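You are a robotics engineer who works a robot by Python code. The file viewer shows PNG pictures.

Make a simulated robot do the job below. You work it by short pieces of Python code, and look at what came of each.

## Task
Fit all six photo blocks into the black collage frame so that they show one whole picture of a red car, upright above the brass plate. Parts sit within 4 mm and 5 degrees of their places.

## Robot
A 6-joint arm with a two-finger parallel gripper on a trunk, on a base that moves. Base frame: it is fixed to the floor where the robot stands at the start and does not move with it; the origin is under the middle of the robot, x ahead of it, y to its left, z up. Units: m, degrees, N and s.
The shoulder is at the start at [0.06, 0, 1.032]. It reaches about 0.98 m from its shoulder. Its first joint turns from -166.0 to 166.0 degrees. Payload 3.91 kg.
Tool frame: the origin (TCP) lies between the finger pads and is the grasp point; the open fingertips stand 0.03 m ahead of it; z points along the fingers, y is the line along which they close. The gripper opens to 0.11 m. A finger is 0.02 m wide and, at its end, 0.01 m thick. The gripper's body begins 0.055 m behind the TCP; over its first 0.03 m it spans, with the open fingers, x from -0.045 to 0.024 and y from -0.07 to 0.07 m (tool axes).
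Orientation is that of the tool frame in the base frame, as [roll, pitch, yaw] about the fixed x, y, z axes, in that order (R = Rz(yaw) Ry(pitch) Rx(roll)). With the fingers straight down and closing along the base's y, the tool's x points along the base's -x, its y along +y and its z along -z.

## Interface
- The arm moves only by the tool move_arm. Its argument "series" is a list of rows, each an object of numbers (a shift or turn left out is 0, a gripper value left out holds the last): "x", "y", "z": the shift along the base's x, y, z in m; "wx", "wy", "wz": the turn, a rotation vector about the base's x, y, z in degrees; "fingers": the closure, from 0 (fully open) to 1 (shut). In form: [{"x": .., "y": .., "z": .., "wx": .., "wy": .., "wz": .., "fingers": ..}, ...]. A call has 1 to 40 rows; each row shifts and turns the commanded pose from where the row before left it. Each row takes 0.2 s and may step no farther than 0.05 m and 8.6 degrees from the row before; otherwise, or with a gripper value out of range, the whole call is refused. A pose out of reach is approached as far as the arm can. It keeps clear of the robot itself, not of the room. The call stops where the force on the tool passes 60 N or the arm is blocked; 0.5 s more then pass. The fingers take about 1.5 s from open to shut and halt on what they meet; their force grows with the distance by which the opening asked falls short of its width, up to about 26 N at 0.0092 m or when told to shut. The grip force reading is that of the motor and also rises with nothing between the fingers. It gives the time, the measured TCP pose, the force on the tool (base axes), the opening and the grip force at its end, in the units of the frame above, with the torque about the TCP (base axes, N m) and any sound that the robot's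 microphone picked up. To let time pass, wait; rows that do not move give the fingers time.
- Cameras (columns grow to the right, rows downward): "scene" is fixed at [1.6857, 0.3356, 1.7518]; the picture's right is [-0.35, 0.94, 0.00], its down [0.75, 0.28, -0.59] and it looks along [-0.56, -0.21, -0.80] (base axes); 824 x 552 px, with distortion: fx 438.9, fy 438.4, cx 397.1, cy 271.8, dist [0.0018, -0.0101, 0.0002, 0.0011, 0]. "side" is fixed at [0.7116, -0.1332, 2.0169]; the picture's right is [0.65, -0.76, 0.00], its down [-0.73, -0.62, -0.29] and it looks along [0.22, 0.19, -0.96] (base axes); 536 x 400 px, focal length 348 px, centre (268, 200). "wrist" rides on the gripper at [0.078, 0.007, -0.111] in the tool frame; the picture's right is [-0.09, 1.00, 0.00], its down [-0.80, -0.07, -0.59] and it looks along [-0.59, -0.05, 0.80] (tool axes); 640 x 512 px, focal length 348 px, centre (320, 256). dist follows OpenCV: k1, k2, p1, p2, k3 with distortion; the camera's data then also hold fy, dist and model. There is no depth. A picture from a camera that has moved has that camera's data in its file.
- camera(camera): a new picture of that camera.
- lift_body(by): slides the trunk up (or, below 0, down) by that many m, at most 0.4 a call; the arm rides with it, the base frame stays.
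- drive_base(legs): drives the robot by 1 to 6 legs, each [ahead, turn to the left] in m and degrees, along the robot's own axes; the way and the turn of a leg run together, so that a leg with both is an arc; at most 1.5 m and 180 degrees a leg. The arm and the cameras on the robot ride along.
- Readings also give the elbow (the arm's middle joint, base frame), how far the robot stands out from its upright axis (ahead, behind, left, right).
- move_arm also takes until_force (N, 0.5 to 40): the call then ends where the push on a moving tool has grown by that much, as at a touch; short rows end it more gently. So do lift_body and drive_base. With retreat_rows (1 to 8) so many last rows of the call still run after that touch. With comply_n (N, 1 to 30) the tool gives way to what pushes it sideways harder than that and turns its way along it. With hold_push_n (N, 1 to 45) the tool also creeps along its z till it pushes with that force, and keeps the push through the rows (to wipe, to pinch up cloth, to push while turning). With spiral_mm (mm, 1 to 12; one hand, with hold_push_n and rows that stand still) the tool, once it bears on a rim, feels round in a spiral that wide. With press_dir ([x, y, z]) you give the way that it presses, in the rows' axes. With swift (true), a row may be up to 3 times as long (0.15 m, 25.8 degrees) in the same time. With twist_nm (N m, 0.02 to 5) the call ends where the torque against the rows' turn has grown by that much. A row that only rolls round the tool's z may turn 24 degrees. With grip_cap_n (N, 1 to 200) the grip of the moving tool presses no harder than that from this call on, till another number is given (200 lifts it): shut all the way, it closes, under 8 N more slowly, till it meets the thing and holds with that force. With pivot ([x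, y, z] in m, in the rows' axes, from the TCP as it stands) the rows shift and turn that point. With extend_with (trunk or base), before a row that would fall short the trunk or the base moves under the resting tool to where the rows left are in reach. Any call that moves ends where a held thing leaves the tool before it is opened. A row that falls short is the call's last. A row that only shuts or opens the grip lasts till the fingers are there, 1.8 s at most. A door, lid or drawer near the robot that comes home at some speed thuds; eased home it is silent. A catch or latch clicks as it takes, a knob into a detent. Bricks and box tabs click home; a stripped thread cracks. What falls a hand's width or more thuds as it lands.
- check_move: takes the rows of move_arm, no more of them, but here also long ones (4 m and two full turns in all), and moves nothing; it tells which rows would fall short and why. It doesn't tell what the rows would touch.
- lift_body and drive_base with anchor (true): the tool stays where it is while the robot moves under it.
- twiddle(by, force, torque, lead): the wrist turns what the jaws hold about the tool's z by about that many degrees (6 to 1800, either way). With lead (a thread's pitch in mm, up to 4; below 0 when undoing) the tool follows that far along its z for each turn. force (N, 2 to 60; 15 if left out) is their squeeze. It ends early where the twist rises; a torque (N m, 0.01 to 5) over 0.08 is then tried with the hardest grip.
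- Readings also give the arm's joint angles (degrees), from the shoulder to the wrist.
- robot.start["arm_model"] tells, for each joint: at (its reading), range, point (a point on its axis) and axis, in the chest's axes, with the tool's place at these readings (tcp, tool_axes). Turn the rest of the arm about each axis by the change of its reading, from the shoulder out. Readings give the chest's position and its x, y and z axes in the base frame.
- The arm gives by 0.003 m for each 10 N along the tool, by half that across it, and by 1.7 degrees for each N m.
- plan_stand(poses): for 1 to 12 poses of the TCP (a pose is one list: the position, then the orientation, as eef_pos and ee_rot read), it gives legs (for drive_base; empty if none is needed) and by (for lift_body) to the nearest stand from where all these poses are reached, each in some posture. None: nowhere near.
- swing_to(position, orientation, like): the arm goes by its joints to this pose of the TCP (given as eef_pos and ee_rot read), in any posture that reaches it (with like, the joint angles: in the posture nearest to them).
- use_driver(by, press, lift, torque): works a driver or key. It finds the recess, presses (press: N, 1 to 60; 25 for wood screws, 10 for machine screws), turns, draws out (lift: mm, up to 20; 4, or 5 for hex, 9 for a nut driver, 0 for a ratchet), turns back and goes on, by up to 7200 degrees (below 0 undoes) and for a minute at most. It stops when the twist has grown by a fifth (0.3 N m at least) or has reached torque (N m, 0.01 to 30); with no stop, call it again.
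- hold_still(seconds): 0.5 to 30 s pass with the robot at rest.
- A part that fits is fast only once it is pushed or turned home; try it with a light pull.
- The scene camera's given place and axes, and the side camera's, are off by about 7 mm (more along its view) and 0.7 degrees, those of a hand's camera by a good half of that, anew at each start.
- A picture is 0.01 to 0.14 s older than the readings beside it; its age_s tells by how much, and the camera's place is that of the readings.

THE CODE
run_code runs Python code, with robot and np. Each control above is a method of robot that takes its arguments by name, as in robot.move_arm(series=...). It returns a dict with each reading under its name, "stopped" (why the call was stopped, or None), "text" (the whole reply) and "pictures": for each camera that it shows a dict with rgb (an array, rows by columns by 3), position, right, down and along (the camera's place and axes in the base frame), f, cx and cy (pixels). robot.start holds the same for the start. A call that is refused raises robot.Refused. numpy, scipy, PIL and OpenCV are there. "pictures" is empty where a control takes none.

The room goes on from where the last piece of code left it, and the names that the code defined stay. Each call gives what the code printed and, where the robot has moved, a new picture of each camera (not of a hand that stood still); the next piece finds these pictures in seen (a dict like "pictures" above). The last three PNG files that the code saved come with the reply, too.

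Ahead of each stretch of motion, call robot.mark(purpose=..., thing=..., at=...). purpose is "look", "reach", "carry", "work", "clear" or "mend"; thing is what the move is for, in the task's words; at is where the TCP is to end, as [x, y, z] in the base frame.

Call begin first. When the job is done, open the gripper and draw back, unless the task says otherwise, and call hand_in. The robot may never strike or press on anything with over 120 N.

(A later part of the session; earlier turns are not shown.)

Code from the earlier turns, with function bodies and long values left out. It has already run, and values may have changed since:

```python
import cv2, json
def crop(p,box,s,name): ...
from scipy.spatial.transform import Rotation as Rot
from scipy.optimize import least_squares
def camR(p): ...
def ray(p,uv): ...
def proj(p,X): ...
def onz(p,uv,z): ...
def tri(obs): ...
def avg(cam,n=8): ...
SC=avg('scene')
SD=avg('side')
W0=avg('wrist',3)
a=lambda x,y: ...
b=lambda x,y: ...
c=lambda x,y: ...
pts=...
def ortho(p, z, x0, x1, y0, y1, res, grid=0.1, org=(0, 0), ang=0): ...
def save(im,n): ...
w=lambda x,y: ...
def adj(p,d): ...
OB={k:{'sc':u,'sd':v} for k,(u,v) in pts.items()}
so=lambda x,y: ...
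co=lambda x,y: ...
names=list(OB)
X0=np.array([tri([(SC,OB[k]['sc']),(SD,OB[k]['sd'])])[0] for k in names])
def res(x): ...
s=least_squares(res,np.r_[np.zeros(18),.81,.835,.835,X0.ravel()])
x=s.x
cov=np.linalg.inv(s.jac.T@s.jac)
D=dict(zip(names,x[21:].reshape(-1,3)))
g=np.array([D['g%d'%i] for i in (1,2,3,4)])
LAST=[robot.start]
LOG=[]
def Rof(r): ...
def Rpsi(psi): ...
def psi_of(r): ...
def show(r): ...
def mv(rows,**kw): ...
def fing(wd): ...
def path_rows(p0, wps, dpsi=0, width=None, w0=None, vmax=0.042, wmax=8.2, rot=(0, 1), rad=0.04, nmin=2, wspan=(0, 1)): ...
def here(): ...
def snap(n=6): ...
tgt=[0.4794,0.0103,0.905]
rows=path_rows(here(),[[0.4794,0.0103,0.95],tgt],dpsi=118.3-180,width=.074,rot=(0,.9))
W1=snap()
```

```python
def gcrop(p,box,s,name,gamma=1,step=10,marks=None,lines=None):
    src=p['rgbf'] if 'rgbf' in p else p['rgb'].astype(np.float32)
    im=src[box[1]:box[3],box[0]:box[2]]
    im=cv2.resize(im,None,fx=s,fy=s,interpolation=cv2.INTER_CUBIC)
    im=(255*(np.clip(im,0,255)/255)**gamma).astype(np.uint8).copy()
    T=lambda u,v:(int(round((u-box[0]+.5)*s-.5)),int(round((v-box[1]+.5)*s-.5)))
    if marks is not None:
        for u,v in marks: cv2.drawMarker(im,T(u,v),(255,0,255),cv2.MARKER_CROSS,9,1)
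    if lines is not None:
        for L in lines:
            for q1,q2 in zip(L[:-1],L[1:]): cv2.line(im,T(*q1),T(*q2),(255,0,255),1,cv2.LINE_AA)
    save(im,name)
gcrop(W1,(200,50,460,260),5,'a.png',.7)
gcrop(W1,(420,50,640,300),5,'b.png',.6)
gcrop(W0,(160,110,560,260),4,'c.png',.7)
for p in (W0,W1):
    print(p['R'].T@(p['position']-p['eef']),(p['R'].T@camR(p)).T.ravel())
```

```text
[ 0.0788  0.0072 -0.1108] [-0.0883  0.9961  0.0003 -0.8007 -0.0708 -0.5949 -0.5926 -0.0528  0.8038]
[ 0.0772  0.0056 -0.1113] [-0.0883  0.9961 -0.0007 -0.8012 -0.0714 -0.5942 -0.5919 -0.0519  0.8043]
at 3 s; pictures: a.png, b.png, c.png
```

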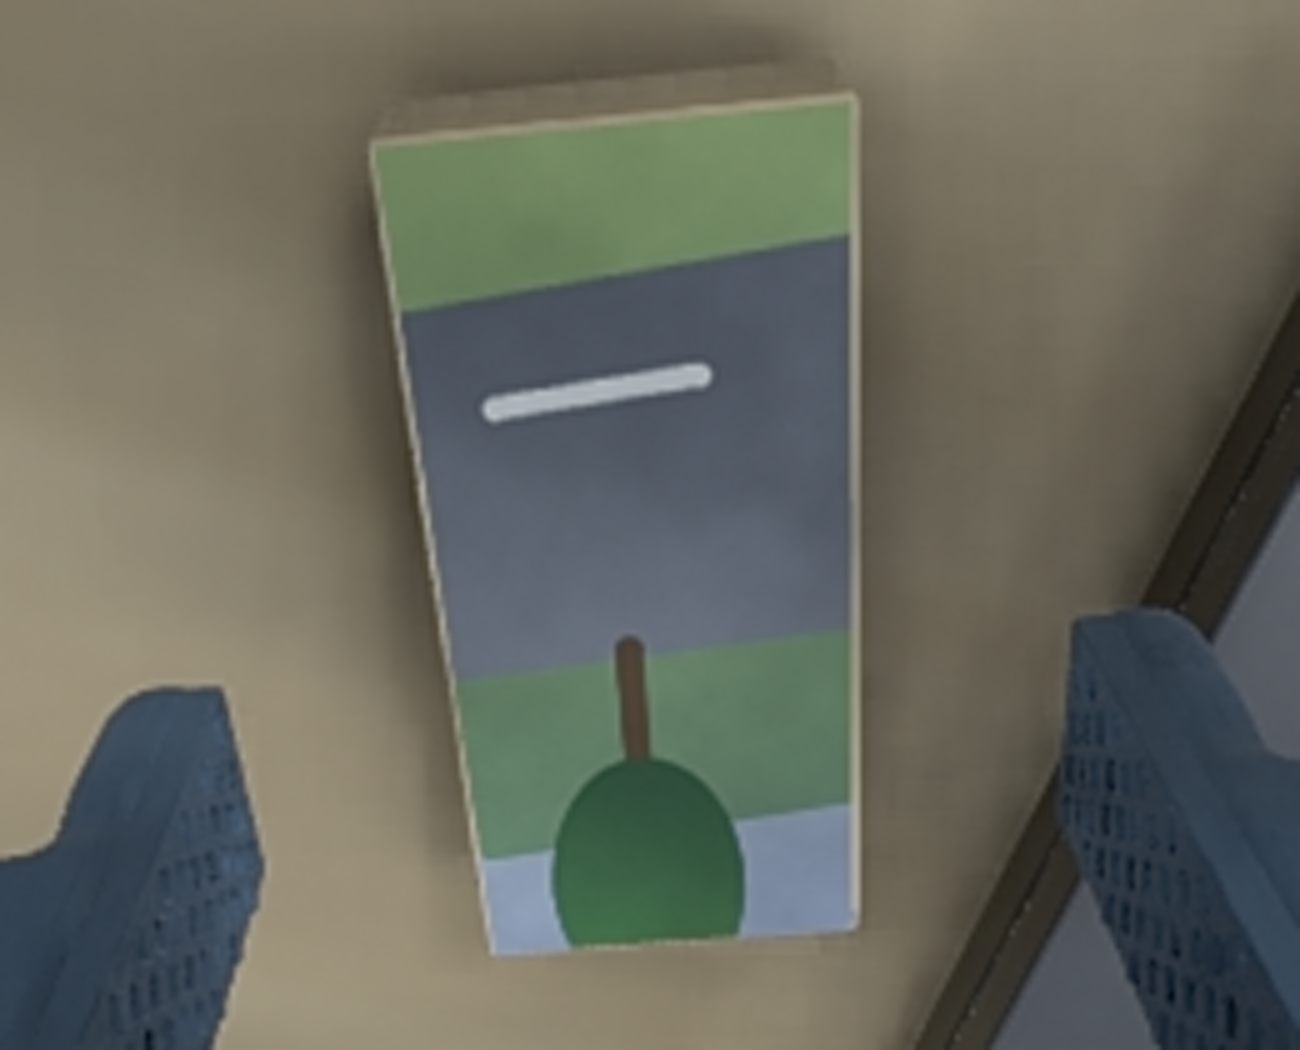

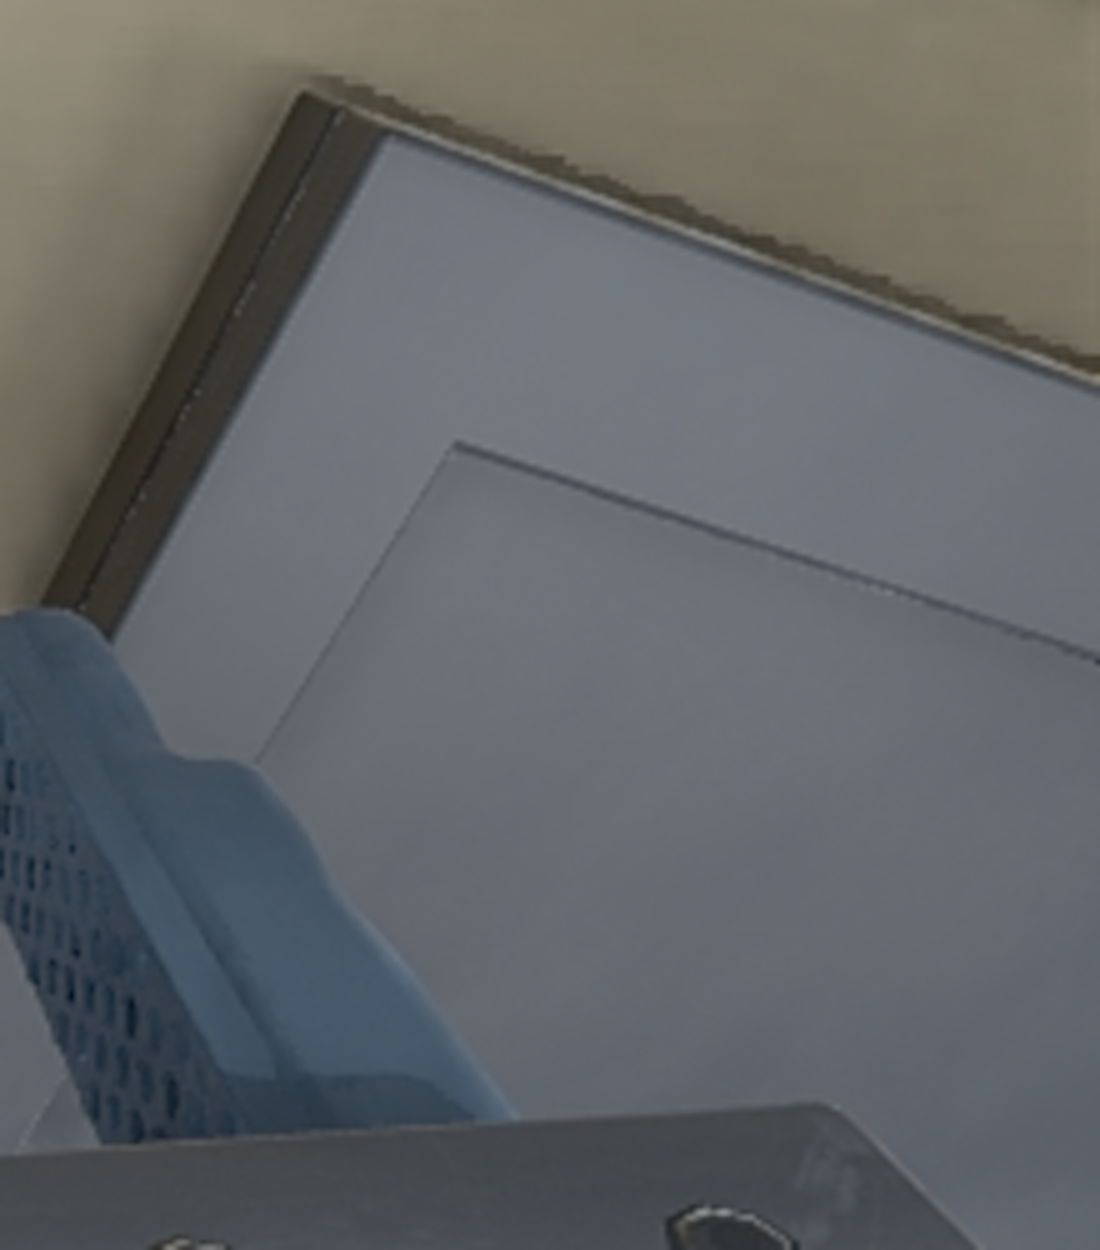

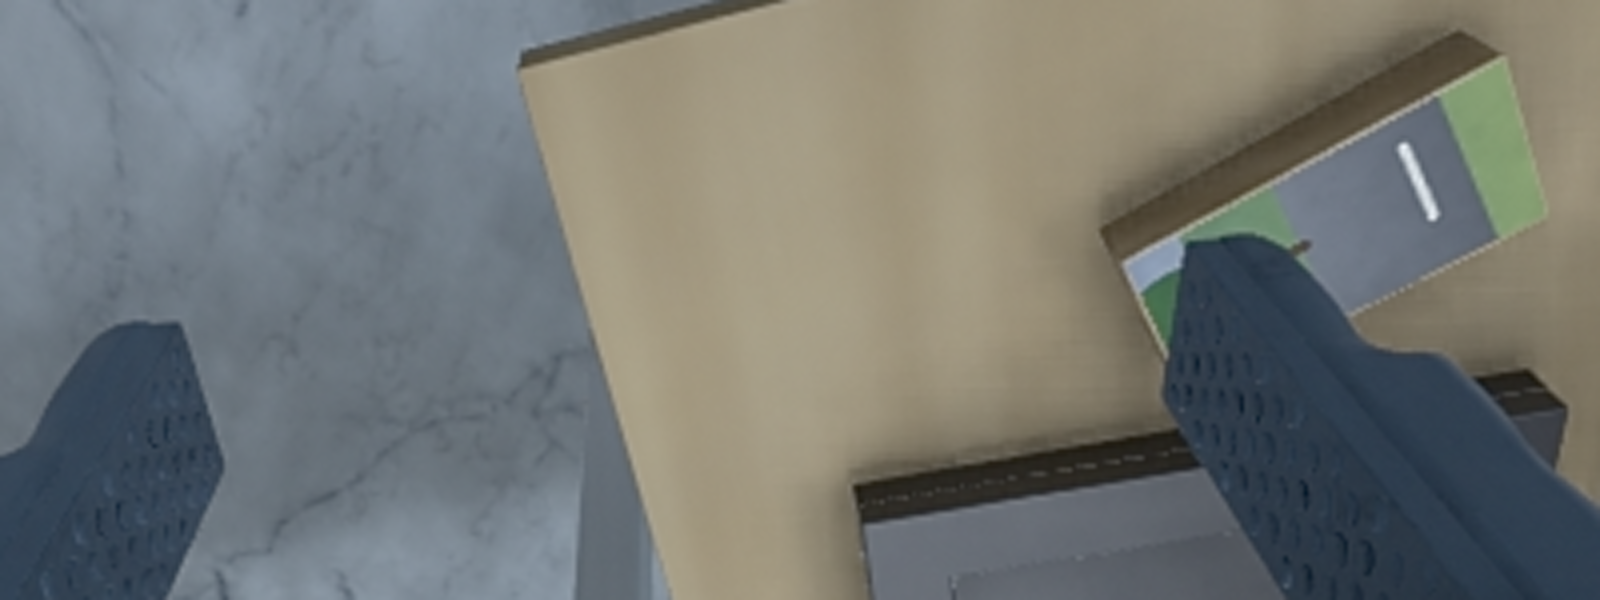

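```python
RTC=W0['R'].T@camR(W0); TTC=np.array([.078,.007,-.111])
def tool_of(p):
    R=camR(p)@RTC.T; return p['position']-R@TTC,R
def mkcam(pos,R,like):
    q=dict(like);q['position']=pos;q['right'],q['down'],q['along']=R.T;return q
def toolcam(h): return mkcam(TTC+h[:3],Rot.from_rotvec(h[3:]).as_matrix()@RTC,{k:W0[k] for k in('f','cx','cy')})
def wc(p,h=None):
    h=HE if h is None else h
    t,R=tool_of(p); return mkcam(t+R@(TTC+h[:3]),R@Rot.from_rotvec(h[3:]).as_matrix()@RTC,p)
def px(box,s): return lambda x,y:np.array([box[0]+x/s-.5,box[1]+y/s-.5])
A1=px((200,50),5);B1=px((420,50),5);C0=px((160,110),4)
OB['g1']['w1']=A1(492,955);OB['g2']['w1']=A1(370,143);OB['g3']['w1']=A1(858,93);OB['g4']['w1']=A1(858,930)
OB['fr NL']['w1']=B1(387,133);OB['in NL']['w1']=B1(457,441)
def res(x):
    h=x[12:18]
    cams={'sc':adj(SC,x[:6]),'sd':adj(SD,x[6:12]),'w':wc(W0,h),'w1':wc(W1,h)}
    zt,zf,zb,zm,fw=x[18:23]; X=x[23:].reshape(-1,3); r=[]
    for k,Xk in zip(names,X):
        for cn,uv in OB[k].items(): r+=list((proj(cams[cn],Xk)[0]-uv)/(.3 if cn[0]=='w' else .5))
        if k.startswith('tab'): r.append((Xk[2]-zt)/.0001)
        if k[:2] in('fr','in'): r.append((Xk[2]-zf)/.0001)
        if k[:3] in('sky','sun','whe') or k[0]=='g': r.append((Xk[2]-zb)/.0001)
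    D=dict(zip(names,X))
    for cn,k,uv,z in (('w','g1',w(620,350),zt),('w','g2',w(979,149),zt),('w','fr NR',w(371,605),zt),('w','fr NL',w(1048,489),zt),('w1','fr NL',B1(303,88),zt),('w1','fr NL',B1(342,108),zm),('w1','g3',A1(833,57),zt)):
        r+=list((proj(cams[cn],[D[k][0],D[k][1],z])[0]-uv)/.5)
    r+=list((D['g1']+D['g3']-D['g2']-D['g4'])/.0001)+[(D['g1']-D['g2'])@(D['g3']-D['g2'])/.1/.0001]
    tc=toolcam(h)
    for wd,L in((.11,[C0(180,323),C0(224,468),C0(1185,242),C0(1163,395)]),(.0741,[A1(221,688),A1(264,865),A1(1073,620),A1(1059,800)])):
        for (sx,sy),uv in zip(((1,-1),(-1,-1),(1,1),(-1,1)),L): r+=list((proj(tc,[sx*fw,sy*wd/2,.03])[0]-uv)/1.)
    for i,s in ((0,1),(6,1),(12,.55)):
        r+=list(x[i:i+3]/(.006*s))+list(x[i+3:i+6]/np.radians(.5*s))
    return np.array(r)
s=least_squares(res,np.r_[np.zeros(18),.8,.822,.822,.81,.01,X0.ravel()],x_scale=.001)
x=s.x;print(s.cost,len(s.fun));print(x[:18].reshape(3,6),x[18:23]);print(s.fun[-34:])
cov=np.linalg.inv(s.jac.T@s.jac);print(np.sqrt(np.diag(cov))[12:23])
D=dict(zip(names,x[23:].reshape(-1,3)))
for k in D: print(k,D[k])
dSC,dSD,HE=x[:6].copy(),x[6:12].copy(),x[12:18].copy()
g=np.array([D['g%d'%i] for i in (1,2,3,4)]);print(g.mean(0),np.degrees(np.arctan2(*(g[1]+g[2]-g[0]-g[3])[[1,0]])),np.linalg.norm(g-np.roll(g,1,0),axis=1))
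for p,q in(('in NR','in FR'),('in NR','in NL'),('fr NR','fr FR'),('fr NL','fr FL'),('fr NR','fr NL'),('sky1','sky2'),('sky2','sky3')):
    d=D[q]-D[p];print(p,q,np.linalg.norm(d),np.degrees(np.arctan2(d[1],d[0])))
print(tool_of(W0),tool_of(W1))
```

```text
39.44161005611646 206
[[-0.0031 -0.0001 -0.0094 -0.0041 -0.0049 -0.0029]
 [-0.0013 -0.0052  0.0036 -0.0107 -0.0072  0.0001]
 [-0.0054 -0.0048 -0.0009  0.0016  0.0031 -0.0048]] [0.7992 0.8226 0.8222 0.8105 0.0092]
[-0.085  -0.2691 -0.3075 -1.2848  0.0219  0.5359 -0.3396  0.0797  0.473  -0.1948  0.096   0.0388 -0.6357  0.3088 -0.8154  1.6659 -0.5216 -0.0093
 -1.57   -0.4743 -0.5662 -0.3286 -0.2145 -0.8719  0.5989 -1.2282 -0.8246  0.0121 -1.6441 -1.4473 -0.258   0.3316  0.6412 -0.9913]
[0.0004 0.0003 0.0005 0.0016 0.0019 0.0019 0.001  0.0009 0.0007 0.0011 0.0002]
tab far right [ 1.5749 -0.0231  0.7992]
tab far left [1.4929 0.4904 0.7992]
tab near right [ 0.4266 -0.2063  0.7992]
tab near left [0.3467 0.3074 0.7992]
fr NR [ 0.5618 -0.119   0.8226]
fr NL [0.5378 0.0809 0.8226]
fr FR [ 0.8607 -0.0822  0.8226]
fr FL [0.8374 0.1175 0.8226]
in NR [ 0.5832 -0.0907  0.8226]
in NL [0.5652 0.0596 0.8226]
in FR [ 0.8334 -0.0591  0.8226]
sign top near [0.5138 0.1516 1.0637]
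sign top far [0.9284 0.2181 1.0629]
sky1 [ 1.2181 -0.036   0.8222]
sky2 [1.194  0.1104 0.8222]
sky3 [1.2419 0.1191 0.8221]
sky4 [ 1.2651 -0.0289  0.8221]
sun [1.4035 0.4363 0.8222]
wheel1 [1.4116 0.0518 0.8222]
wheel2 [1.4651 0.0609 0.8222]
arrow [1.1564 0.2257 0.8227]
g1 [ 0.4832 -0.0503  0.8221]
g2 [0.4365 0.0358 0.8222]
g3 [0.4791 0.0589 0.8221]
g4 [ 0.5257 -0.0273  0.8221]
sb [0.52   0.1089 0.7996]
[0.4811 0.0043 0.8222] 118.4052307535181 [0.0484 0.098  0.0484 0.098 ]
in NR in FR 0.2522217385340088 7.2058629289370275
in NR in NL 0.15138156421633514 96.82750945061494
fr NR fr FR 0.30111956874765194 7.012904858363958
fr NL fr FL 0.30180265820577556 6.967418515601647
fr NR fr NL 0.20131504795873223 96.85437115524336
sky1 sky2 0.14835166433749208 99.34941170956539
sky2 sky3 0.04869849137001113 10.305415689019162
(array([ 0.3957, -0.1668,  1.0603]), array([[-1.,  0., -0.],
       [ 0.,  1.,  0.],
       [-0.,  0., -1.]])) (array([0.4784, 0.0087, 0.9025]), array([[-0.4726,  0.8813, -0.0033],
       [ 0.8813,  0.4726,  0.0011],
       [ 0.0026, -0.0024, -1.    ]]))
at 3 s; pictures: none, as the robot has not moved
```

```python
def now():
    p=robot.camera(camera='wrist')['pictures']['wrist']; t,R=tool_of(p); return t,R
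def psiR(R): return np.degrees(np.arctan2(R[1,0],R[0,0]))
def st():
    t,R=now(); print('tool',t,'psi %.2f'%psiR(R),'z axis',R[:,2]); return t,R
t,R=st()
rows=path_rows(t,[[0.4811,0.0043,0.87],[0.4811,0.0043,0.8447]],dpsi=.1,vmax=.02)
r=mv(rows);st();W2=snap()
gcrop(W2,(160,60,520,300),4,'a.png',.7)
```

```text
tool [0.4784 0.0087 0.9025] psi 118.20 z axis [-0.0033  0.0011 -1.    ]
{'stopped': None, 'clock': 3.8, 'eef_pos': [0.4815, 0.0048, 0.8518], 'ee_rot': [-178.9, 0.4, 118.1], 'ft_force': [-1.0, 3.1, 23.9], 'torque': [-0.56, 0.82, -0.03], 'width': 0.0741, 'finger_force': 0.1, 'joint angles': [-1.1, 28.0, 0.0, 124.5, -1.6, 28.4, 64.4], 'elbow': [0.28, 0.0015, 1.3668], 'chest position': [-0.0012, 0.0007, 1.0324]}
  > joints allow a turn about the tool's z of: [110.0, -230.0]
tool [0.4807 0.0061 0.8542] psi 118.14 z axis [-0.0151 -0.0123 -0.9998]
at 4 s; pictures: scene, wrist, side, a.png
```

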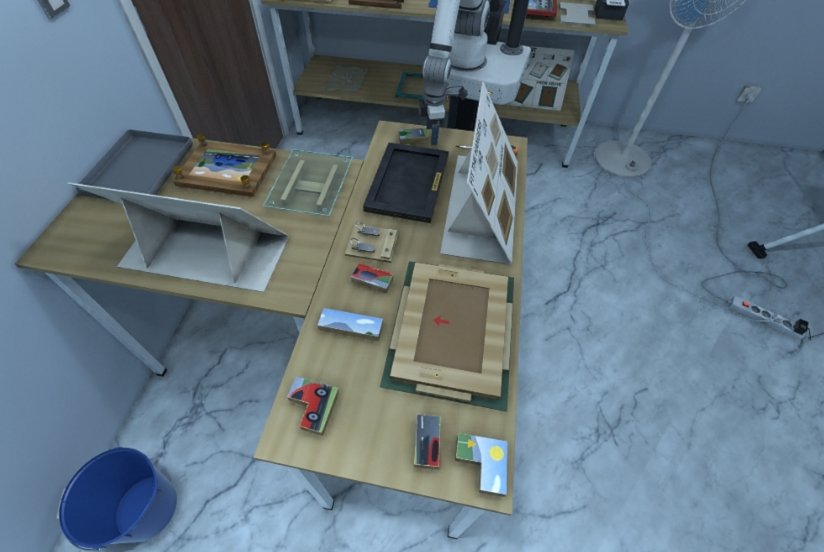

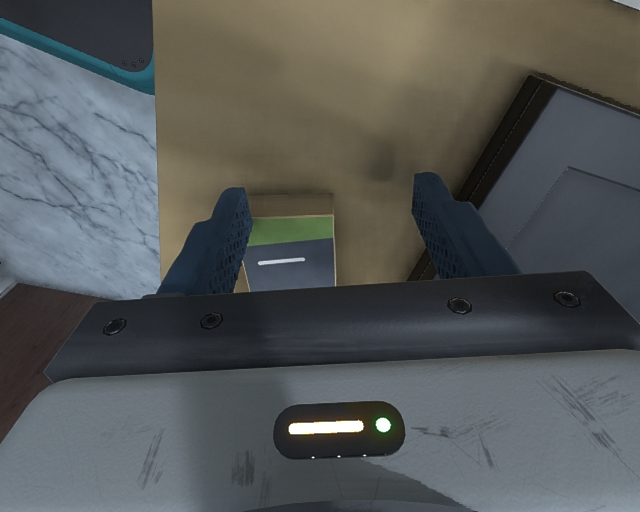

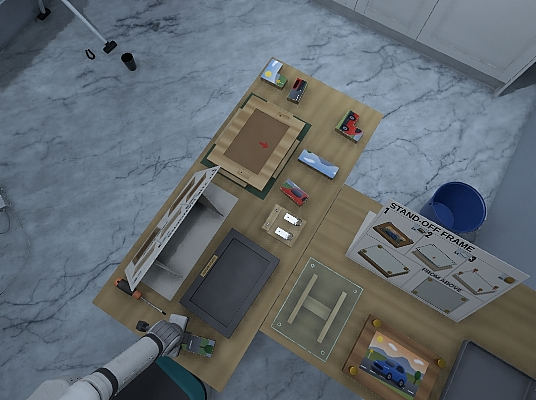

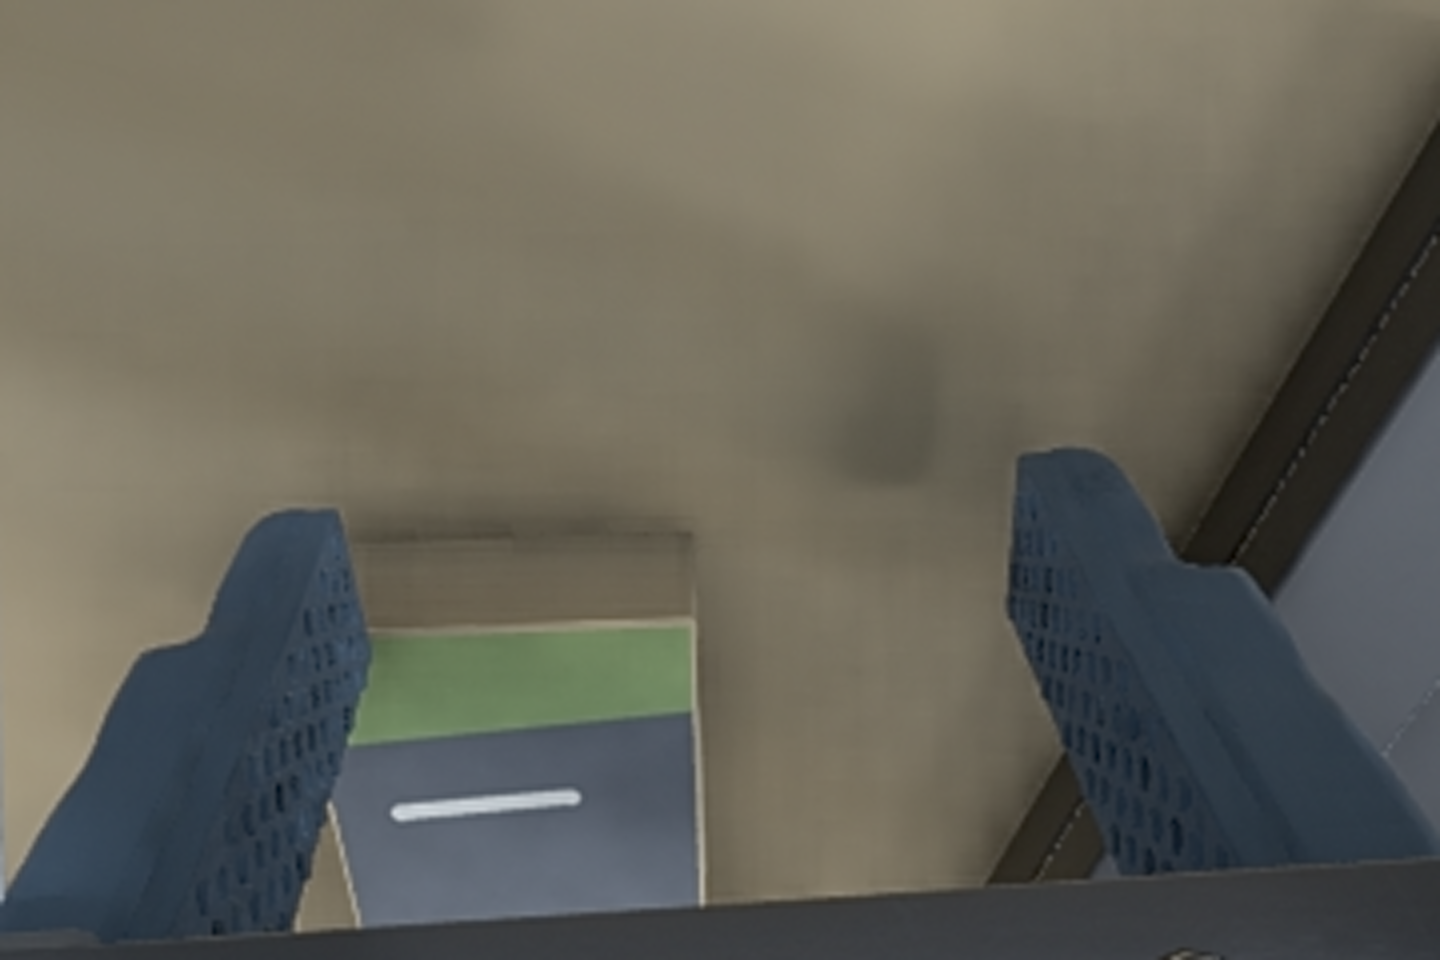

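```python
print(r['pictures'].keys())
if 'wrist' in r['pictures']: print(tool_of(r['pictures']['wrist']))
st()
A2=px((160,60),4)
q=onz(wc(W2),[A2(694,618),A2(706,900),A2(372,632),A2(327,805),A2(357,925)],.8235);print(q)
print(np.degrees(np.arctan2(*(q[0]-q[1])[[1,0]])),np.degrees(np.arctan2(*(q[0]-q[2])[[1,0]])))
print('dash',onz(wc(W2),[A2(400,812),A2(572,797)],.8235),onz(wc(W1),[A1(495,410),A1(699,374)],.8235))
SD2=avg('side');SC2=avg('scene')
save(np.vstack([ortho(adj(SD2,dSD),.823,0.3,1.6,-.25,.55,.001,.1)]),'a.png')
d=np.abs(SC2['rgbf']-SC['rgbf']).max(2);save(np.clip(d*4,0,255).astype(np.uint8),'b.png')
gcrop(W2,(440,50,640,280),5,'c.png',.6)
```

```text
dict_keys([])
tool [0.4807 0.0061 0.8542] psi 118.14 z axis [-0.0151 -0.0123 -0.9998]
[[ 0.4852 -0.0009  0.8235]
 [ 0.5049 -0.04    0.8235]
 [ 0.4512 -0.0181  0.8235]
 [ 0.4533 -0.0455  0.8235]
 [ 0.4628 -0.0641  0.8235]]
116.74598475360379 26.873503593215982
dash [[ 0.4623 -0.0427  0.8235]
 [ 0.4818 -0.0312  0.8235]] [[0.4575 0.0167 0.8235]
 [0.476  0.0288 0.8235]]
at 4 s; pictures: a.png, b.png, c.png
```

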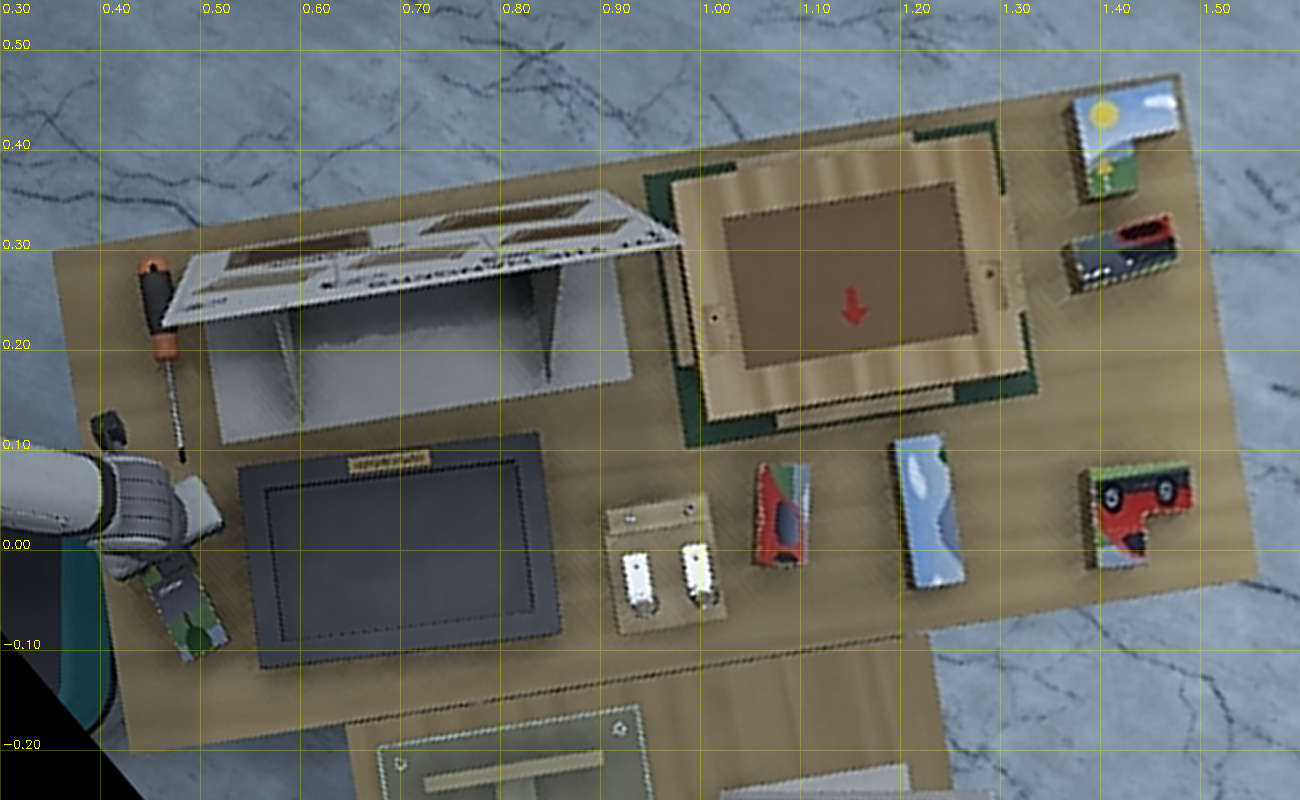

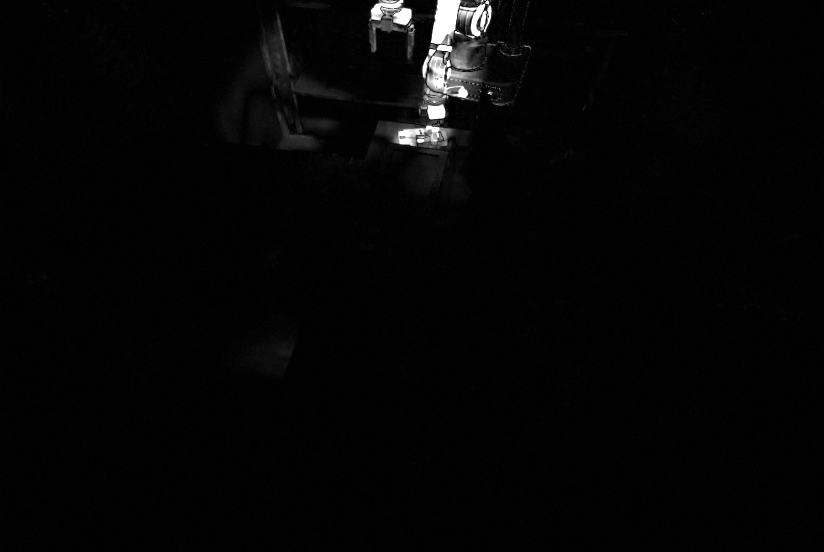

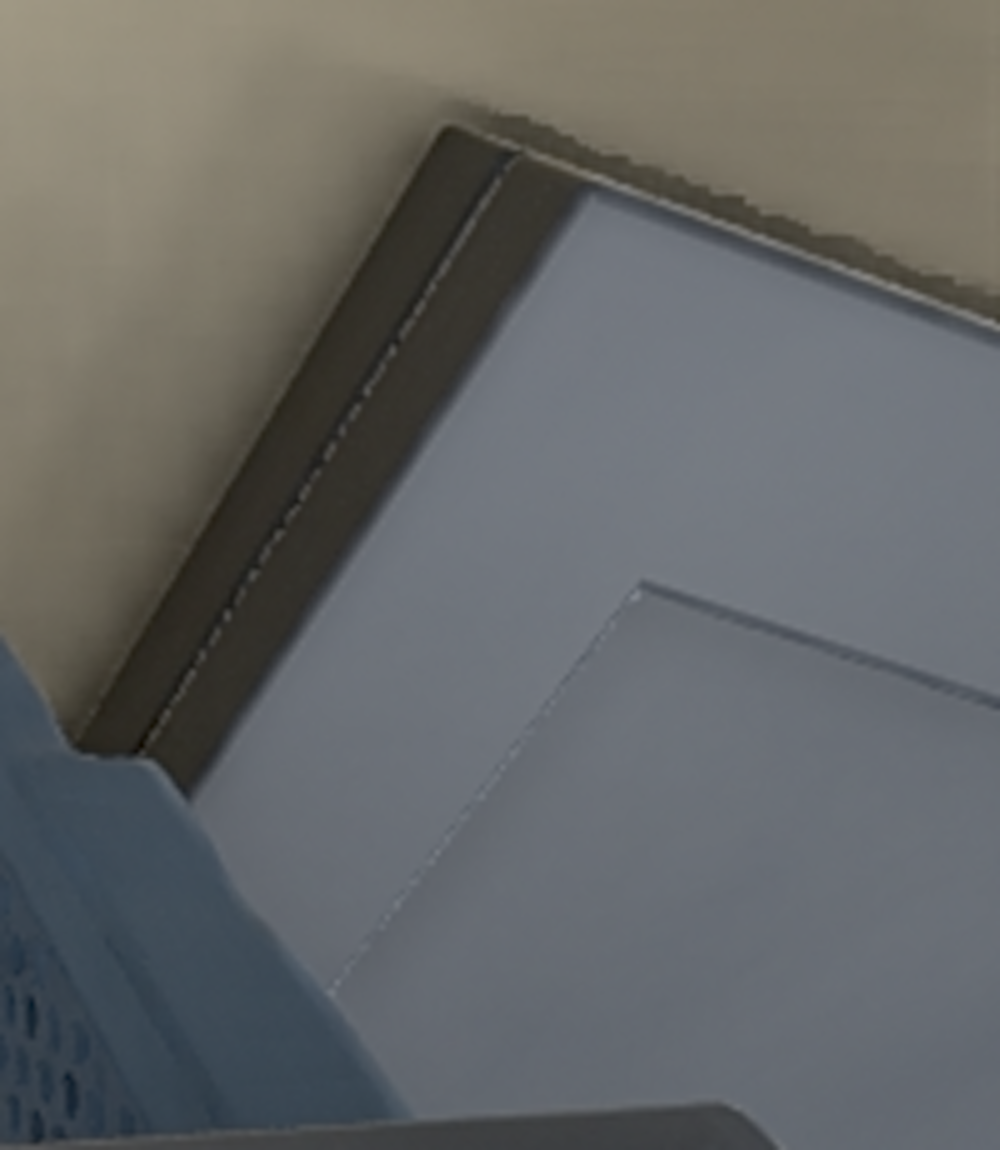

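```python
robot.mark(purpose='mend',thing='photo block with the tree',at=[0.4858,-0.0557,0.846])
t,R=st()
rows=path_rows(t,[[t[0],t[1],0.884],[0.4858,-0.0557,0.880]],dpsi=116.8-118.2,vmax=.022,rad=.015)
r=mv(rows);st();W3=snap()
gcrop(W3,(200,30,460,290),4,'a.png',.7)
```

```text
tool [0.4807 0.0061 0.8542] psi 118.14 z axis [-0.0151 -0.0123 -0.9998]
{'stopped': None, 'clock': 5.2, 'eef_pos': [0.4863, -0.0557, 0.8733], 'ee_rot': [-179.9, -0.2, 117.1], 'ft_force': [-0.4, 0.1, 0.4], 'torque': [0.01, 0.03, -0.02], 'width': 0.0741, 'finger_force': 0.1, 'joint angles': [7.6, 25.8, 0.0, 123.3, 0.1, 31.1, 55.2], 'elbow': [0.2684, -0.0266, 1.3762], 'chest position': [0.0002, -0.0011, 1.0324]}
  > joints allow a turn about the tool's z of: [110.0, -220.0]
tool [ 0.4867 -0.0573  0.8736] psi 116.99 z axis [-0.0016  0.0009 -1.    ]
at 5 s; pictures: scene, wrist, side, a.png
```

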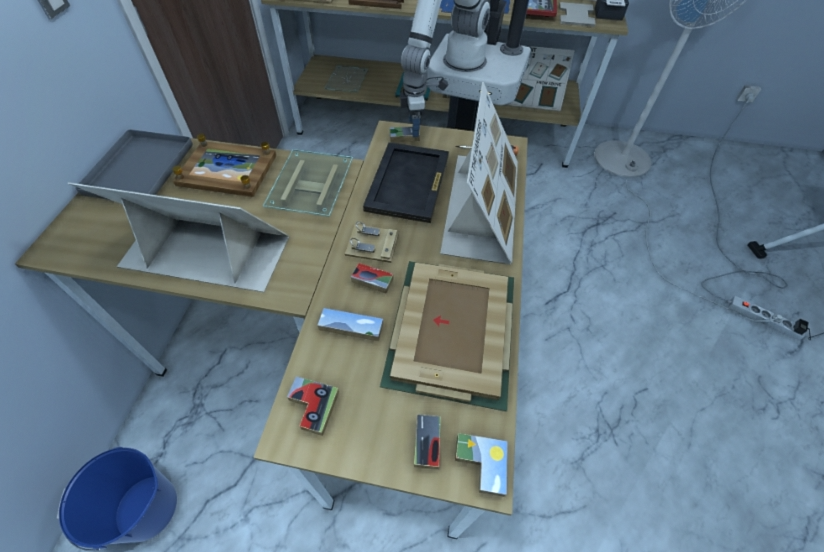

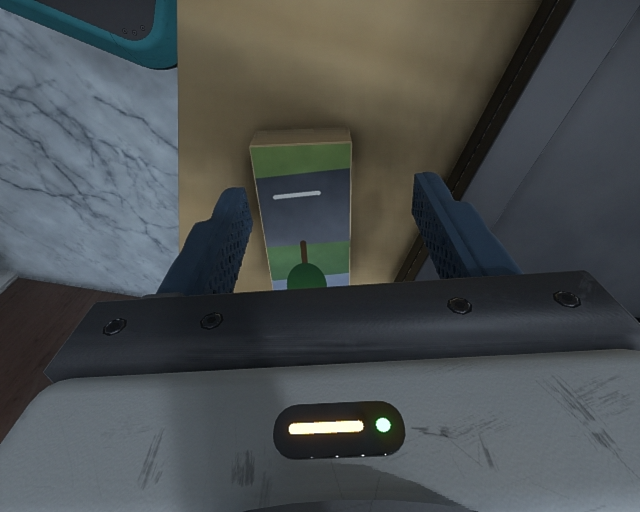

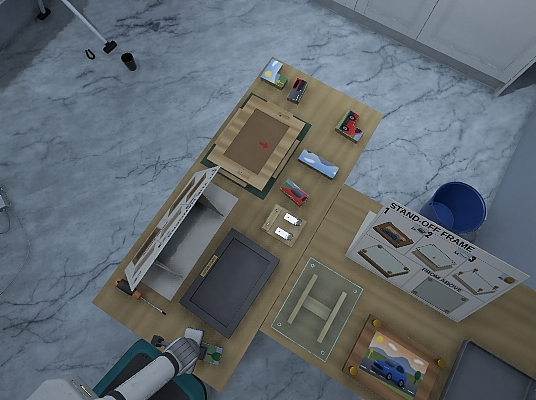

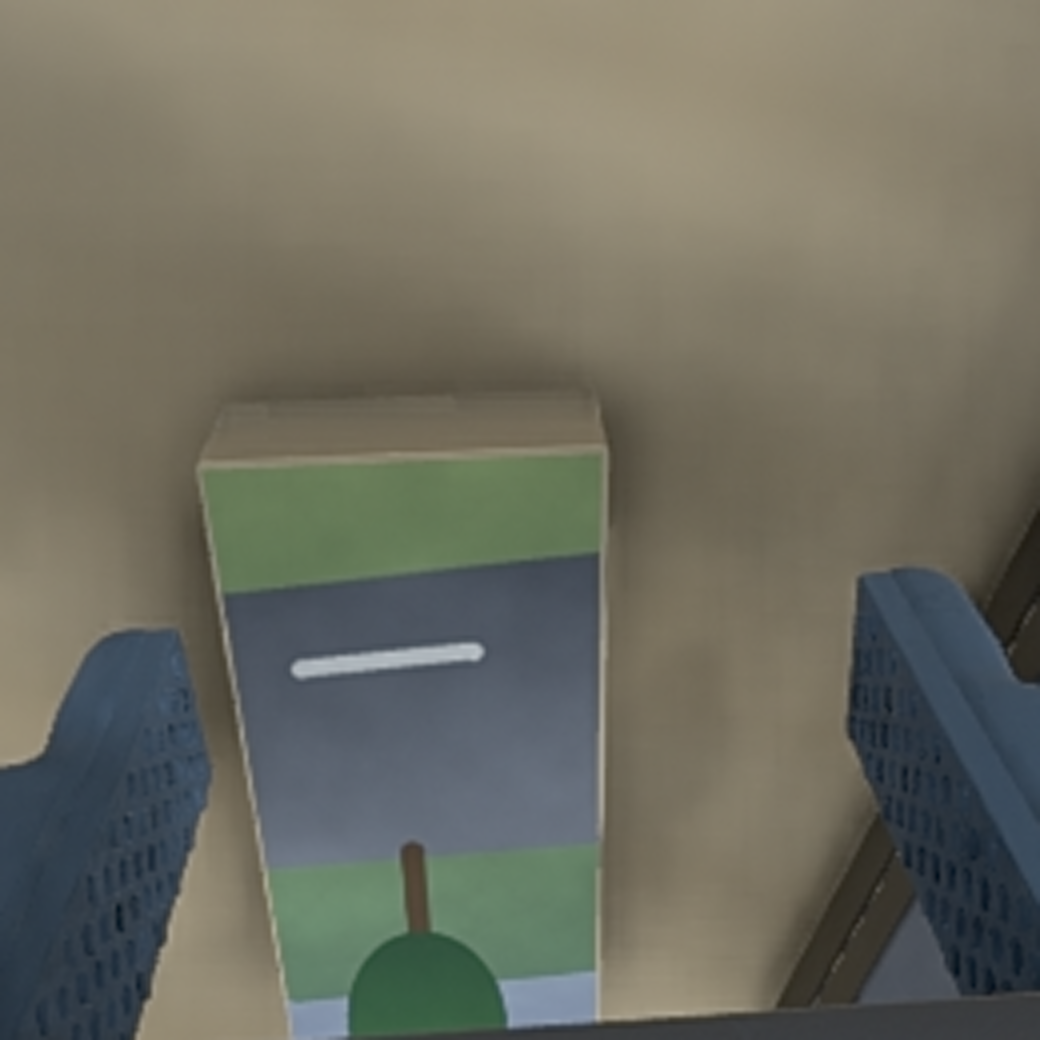

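```python
A3=px((200,30),4)
q=onz(wc(W3),[A3(197,463),A3(609,446),A3(601,1018),A3(289,1035)],.8235);print(q)
ang=np.mean([np.degrees(np.arctan2(*(q[0]-q[3])[[1,0]])),np.degrees(np.arctan2(*(q[1]-q[2])[[1,0]]))])
print(ang,np.degrees(np.arctan2(*(q[1]-q[0])[[1,0]])),np.linalg.norm(q[1]-q[0]))
U=lambda a:np.array([np.cos(np.radians(a)),np.sin(np.radians(a)),0])
cG=(q[0]+q[1])/2-.0492*U(ang);print(cG)
p=avg('wrist',3);print(np.abs(p['rgbf']-W3['rgbf']).mean(),np.abs(cv2.GaussianBlur(p['rgbf']-W3['rgbf'],(0,0),1)).max())
B2=px((440,50),5)
print(tri([(wc(W1),B1(457,441)),(wc(W2),B2(644,580))]),tri([(wc(W1),B1(387,133)),(wc(W2),B2(590,187)),(wc(W0),w(1087,527))]))
print(onz(wc(W1),[B1(457,441),B1(387,133)],.8235),onz(wc(W2),[B2(644,580),B2(590,187)],.8235))
```

```text
[[ 0.4451 -0.055   0.8235]
 [ 0.4889 -0.0349  0.8235]
 [ 0.5253 -0.1147  0.8235]
 [ 0.482  -0.1363  0.8235]]
114.4566261855808 24.626051446927026 0.04822332957321695
[ 0.4874 -0.0898  0.8235]
0.43999597 1.2040812
(array([0.5609, 0.0606, 0.8297]), [array([ 0.7, -0.9]), array([-1. ,  1.1])]) (array([0.5383, 0.0812, 0.8226]), [array([ 1.4, -0.6]), array([-3.1,  0.6]), array([0.1, 0.3])])
[[0.5646 0.0596 0.8235]
 [0.5374 0.0806 0.8235]] [[0.5659 0.0606 0.8235]
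 [0.5386 0.0817 0.8235]]
at 5 s; pictures: none, as the robot has not moved
```

```python
robot.mark(purpose='reach',thing='photo block with the tree',at=[0.4874,-0.0898,0.846])
t,R=st()
rows=path_rows(t,[[cG[0],cG[1],0.868],[cG[0],cG[1],0.846]],dpsi=114.5-psiR(R),vmax=.008,rad=.012,rot=(0,.6))
r=mv(rows,until_force=6);st();W4=snap()
gcrop(W4,(200,30,460,290),4,'a.png',.7)
```

```text
tool [ 0.4867 -0.0573  0.8736] psi 116.99 z axis [-0.0016  0.0009 -1.    ]
{'stopped': None, 'clock': 8.0, 'eef_pos': [0.4884, -0.0884, 0.8431], 'ee_rot': [-179.7, -0.2, 114.7], 'ft_force': [0.2, 0.0, -0.6], 'torque': [0.03, -0.03, -0.02], 'width': 0.0741, 'finger_force': 0.1, 'joint angles': [11.8, 30.1, 0.0, 122.4, 0.1, 27.8, 53.3], 'elbow': [0.287, -0.0492, 1.3597], 'chest position': [0.0002, -0.0011, 1.0324]}
  > joints allow a turn about the tool's z of: [120.0, -220.0]
tool [ 0.4868 -0.0893  0.8455] psi 114.77 z axis [-0.0052  0.003  -1.    ]
at 8 s; pictures: scene, wrist, side, a.png
```

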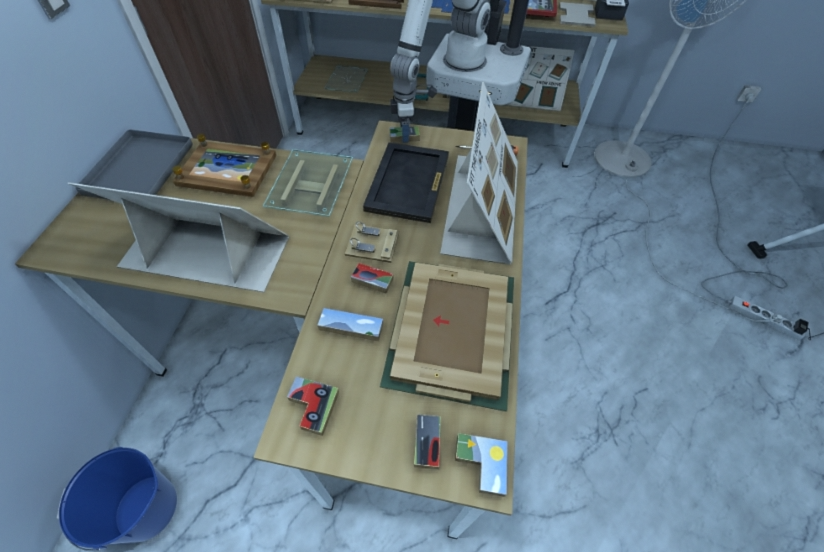

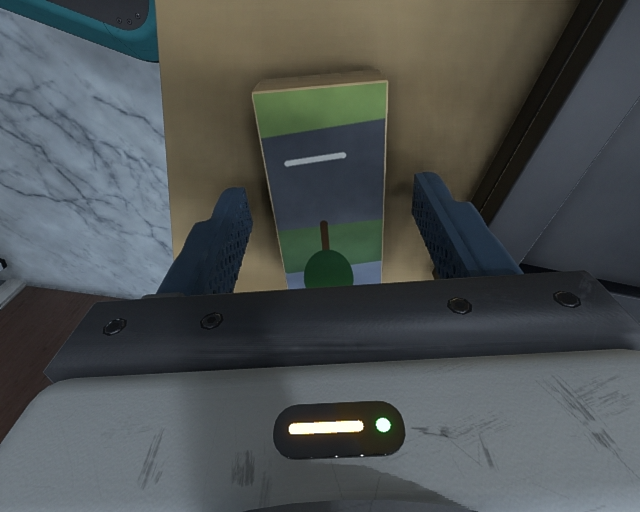

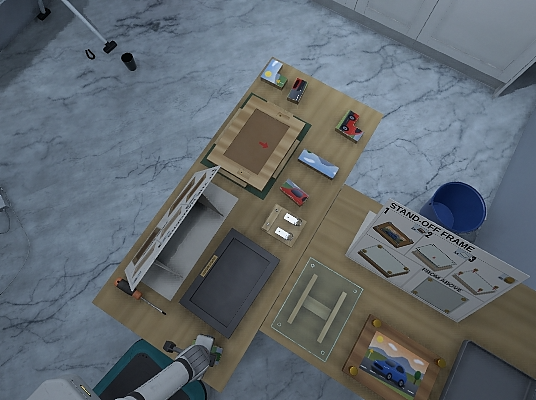

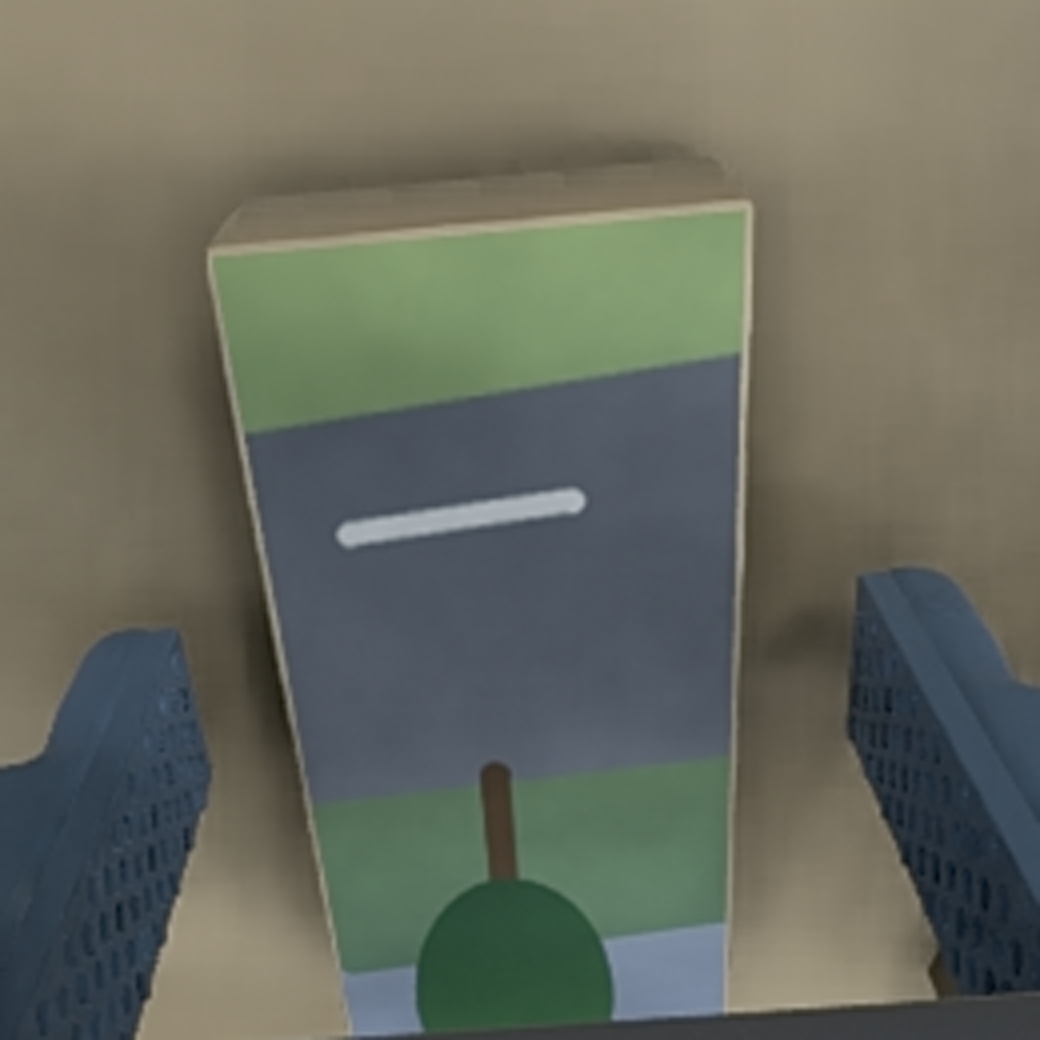

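```python
r=mv([{'fingers':.68}]);t,R=st();W5=snap()
assert .043<r['width']<.051
FO=np.array([.5652,.0600,0]);FA=6.95
def cell(a_,b_):  # a_: cells from the picture's right edge, b_: cells up from the brass plate
    return FO+U(FA)*(.0008+.05*a_)+U(FA-90)*(.0008+.05*b_)
c_=cell(.5,1)
robot.mark(purpose='carry',thing='photo block with the tree',at=[float(c_[0]),float(c_[1]),.857])
rows=path_rows(t,[[t[0],t[1],.895],[c_[0],c_[1],.895],[c_[0],c_[1],.877]],dpsi=FA+90-psiR(R),vmax=.025,rad=.018,rot=(.25,.85))
r=mv(rows);st();W6=snap()
gcrop(W6,(200,30,520,290),4,'a.png',.7)
```

```text
{'stopped': None, 'clock': 9.3, 'eef_pos': [0.4888, -0.0884, 0.8429], 'ee_rot': [-179.8, -0.3, 114.3], 'ft_force': [0.2, 0.4, -0.4], 'torque': [-0.01, -0.05, 0.0], 'width': 0.0485, 'finger_force': 25.6, 'joint angles': [11.8, 30.1, 0.0, 122.3, 0.1, 27.8, 53.8], 'elbow': [0.2875, -0.0463, 1.36], 'chest position': [0.0003, -0.0011, 1.0324]}
  > mean force: [-0.07, -0.23, -0.18]
  > joints allow a turn about the tool's z of: [120.0, -220.0]
tool [ 0.4883 -0.0889  0.8457] psi 114.34 z axis [-0.0044  0.0019 -1.    ]
{'stopped': None, 'clock': 11.8, 'eef_pos': [0.5953, 0.0137, 0.875], 'ee_rot': [-179.8, 0.2, 97.4], 'ft_force': [-0.4, -0.1, -0.9], 'torque': [0.02, -0.02, -0.02], 'width': 0.0485, 'finger_force': 25.6, 'joint angles': [-1.6, 35.8, 0.0, 103.2, -0.3, 41.2, 84.5], 'elbow': [0.3256, 0.0076, 1.3343], 'chest position': [0.0003, -0.0011, 1.0324]}
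  > joints allow a turn about the tool's z of: [80.0, -250.0]
tool [0.5965 0.013  0.8769] psi 97.40 z axis [-0.0019 -0.0029 -1.    ]
at 12 s; pictures: scene, wrist, side, a.png
```

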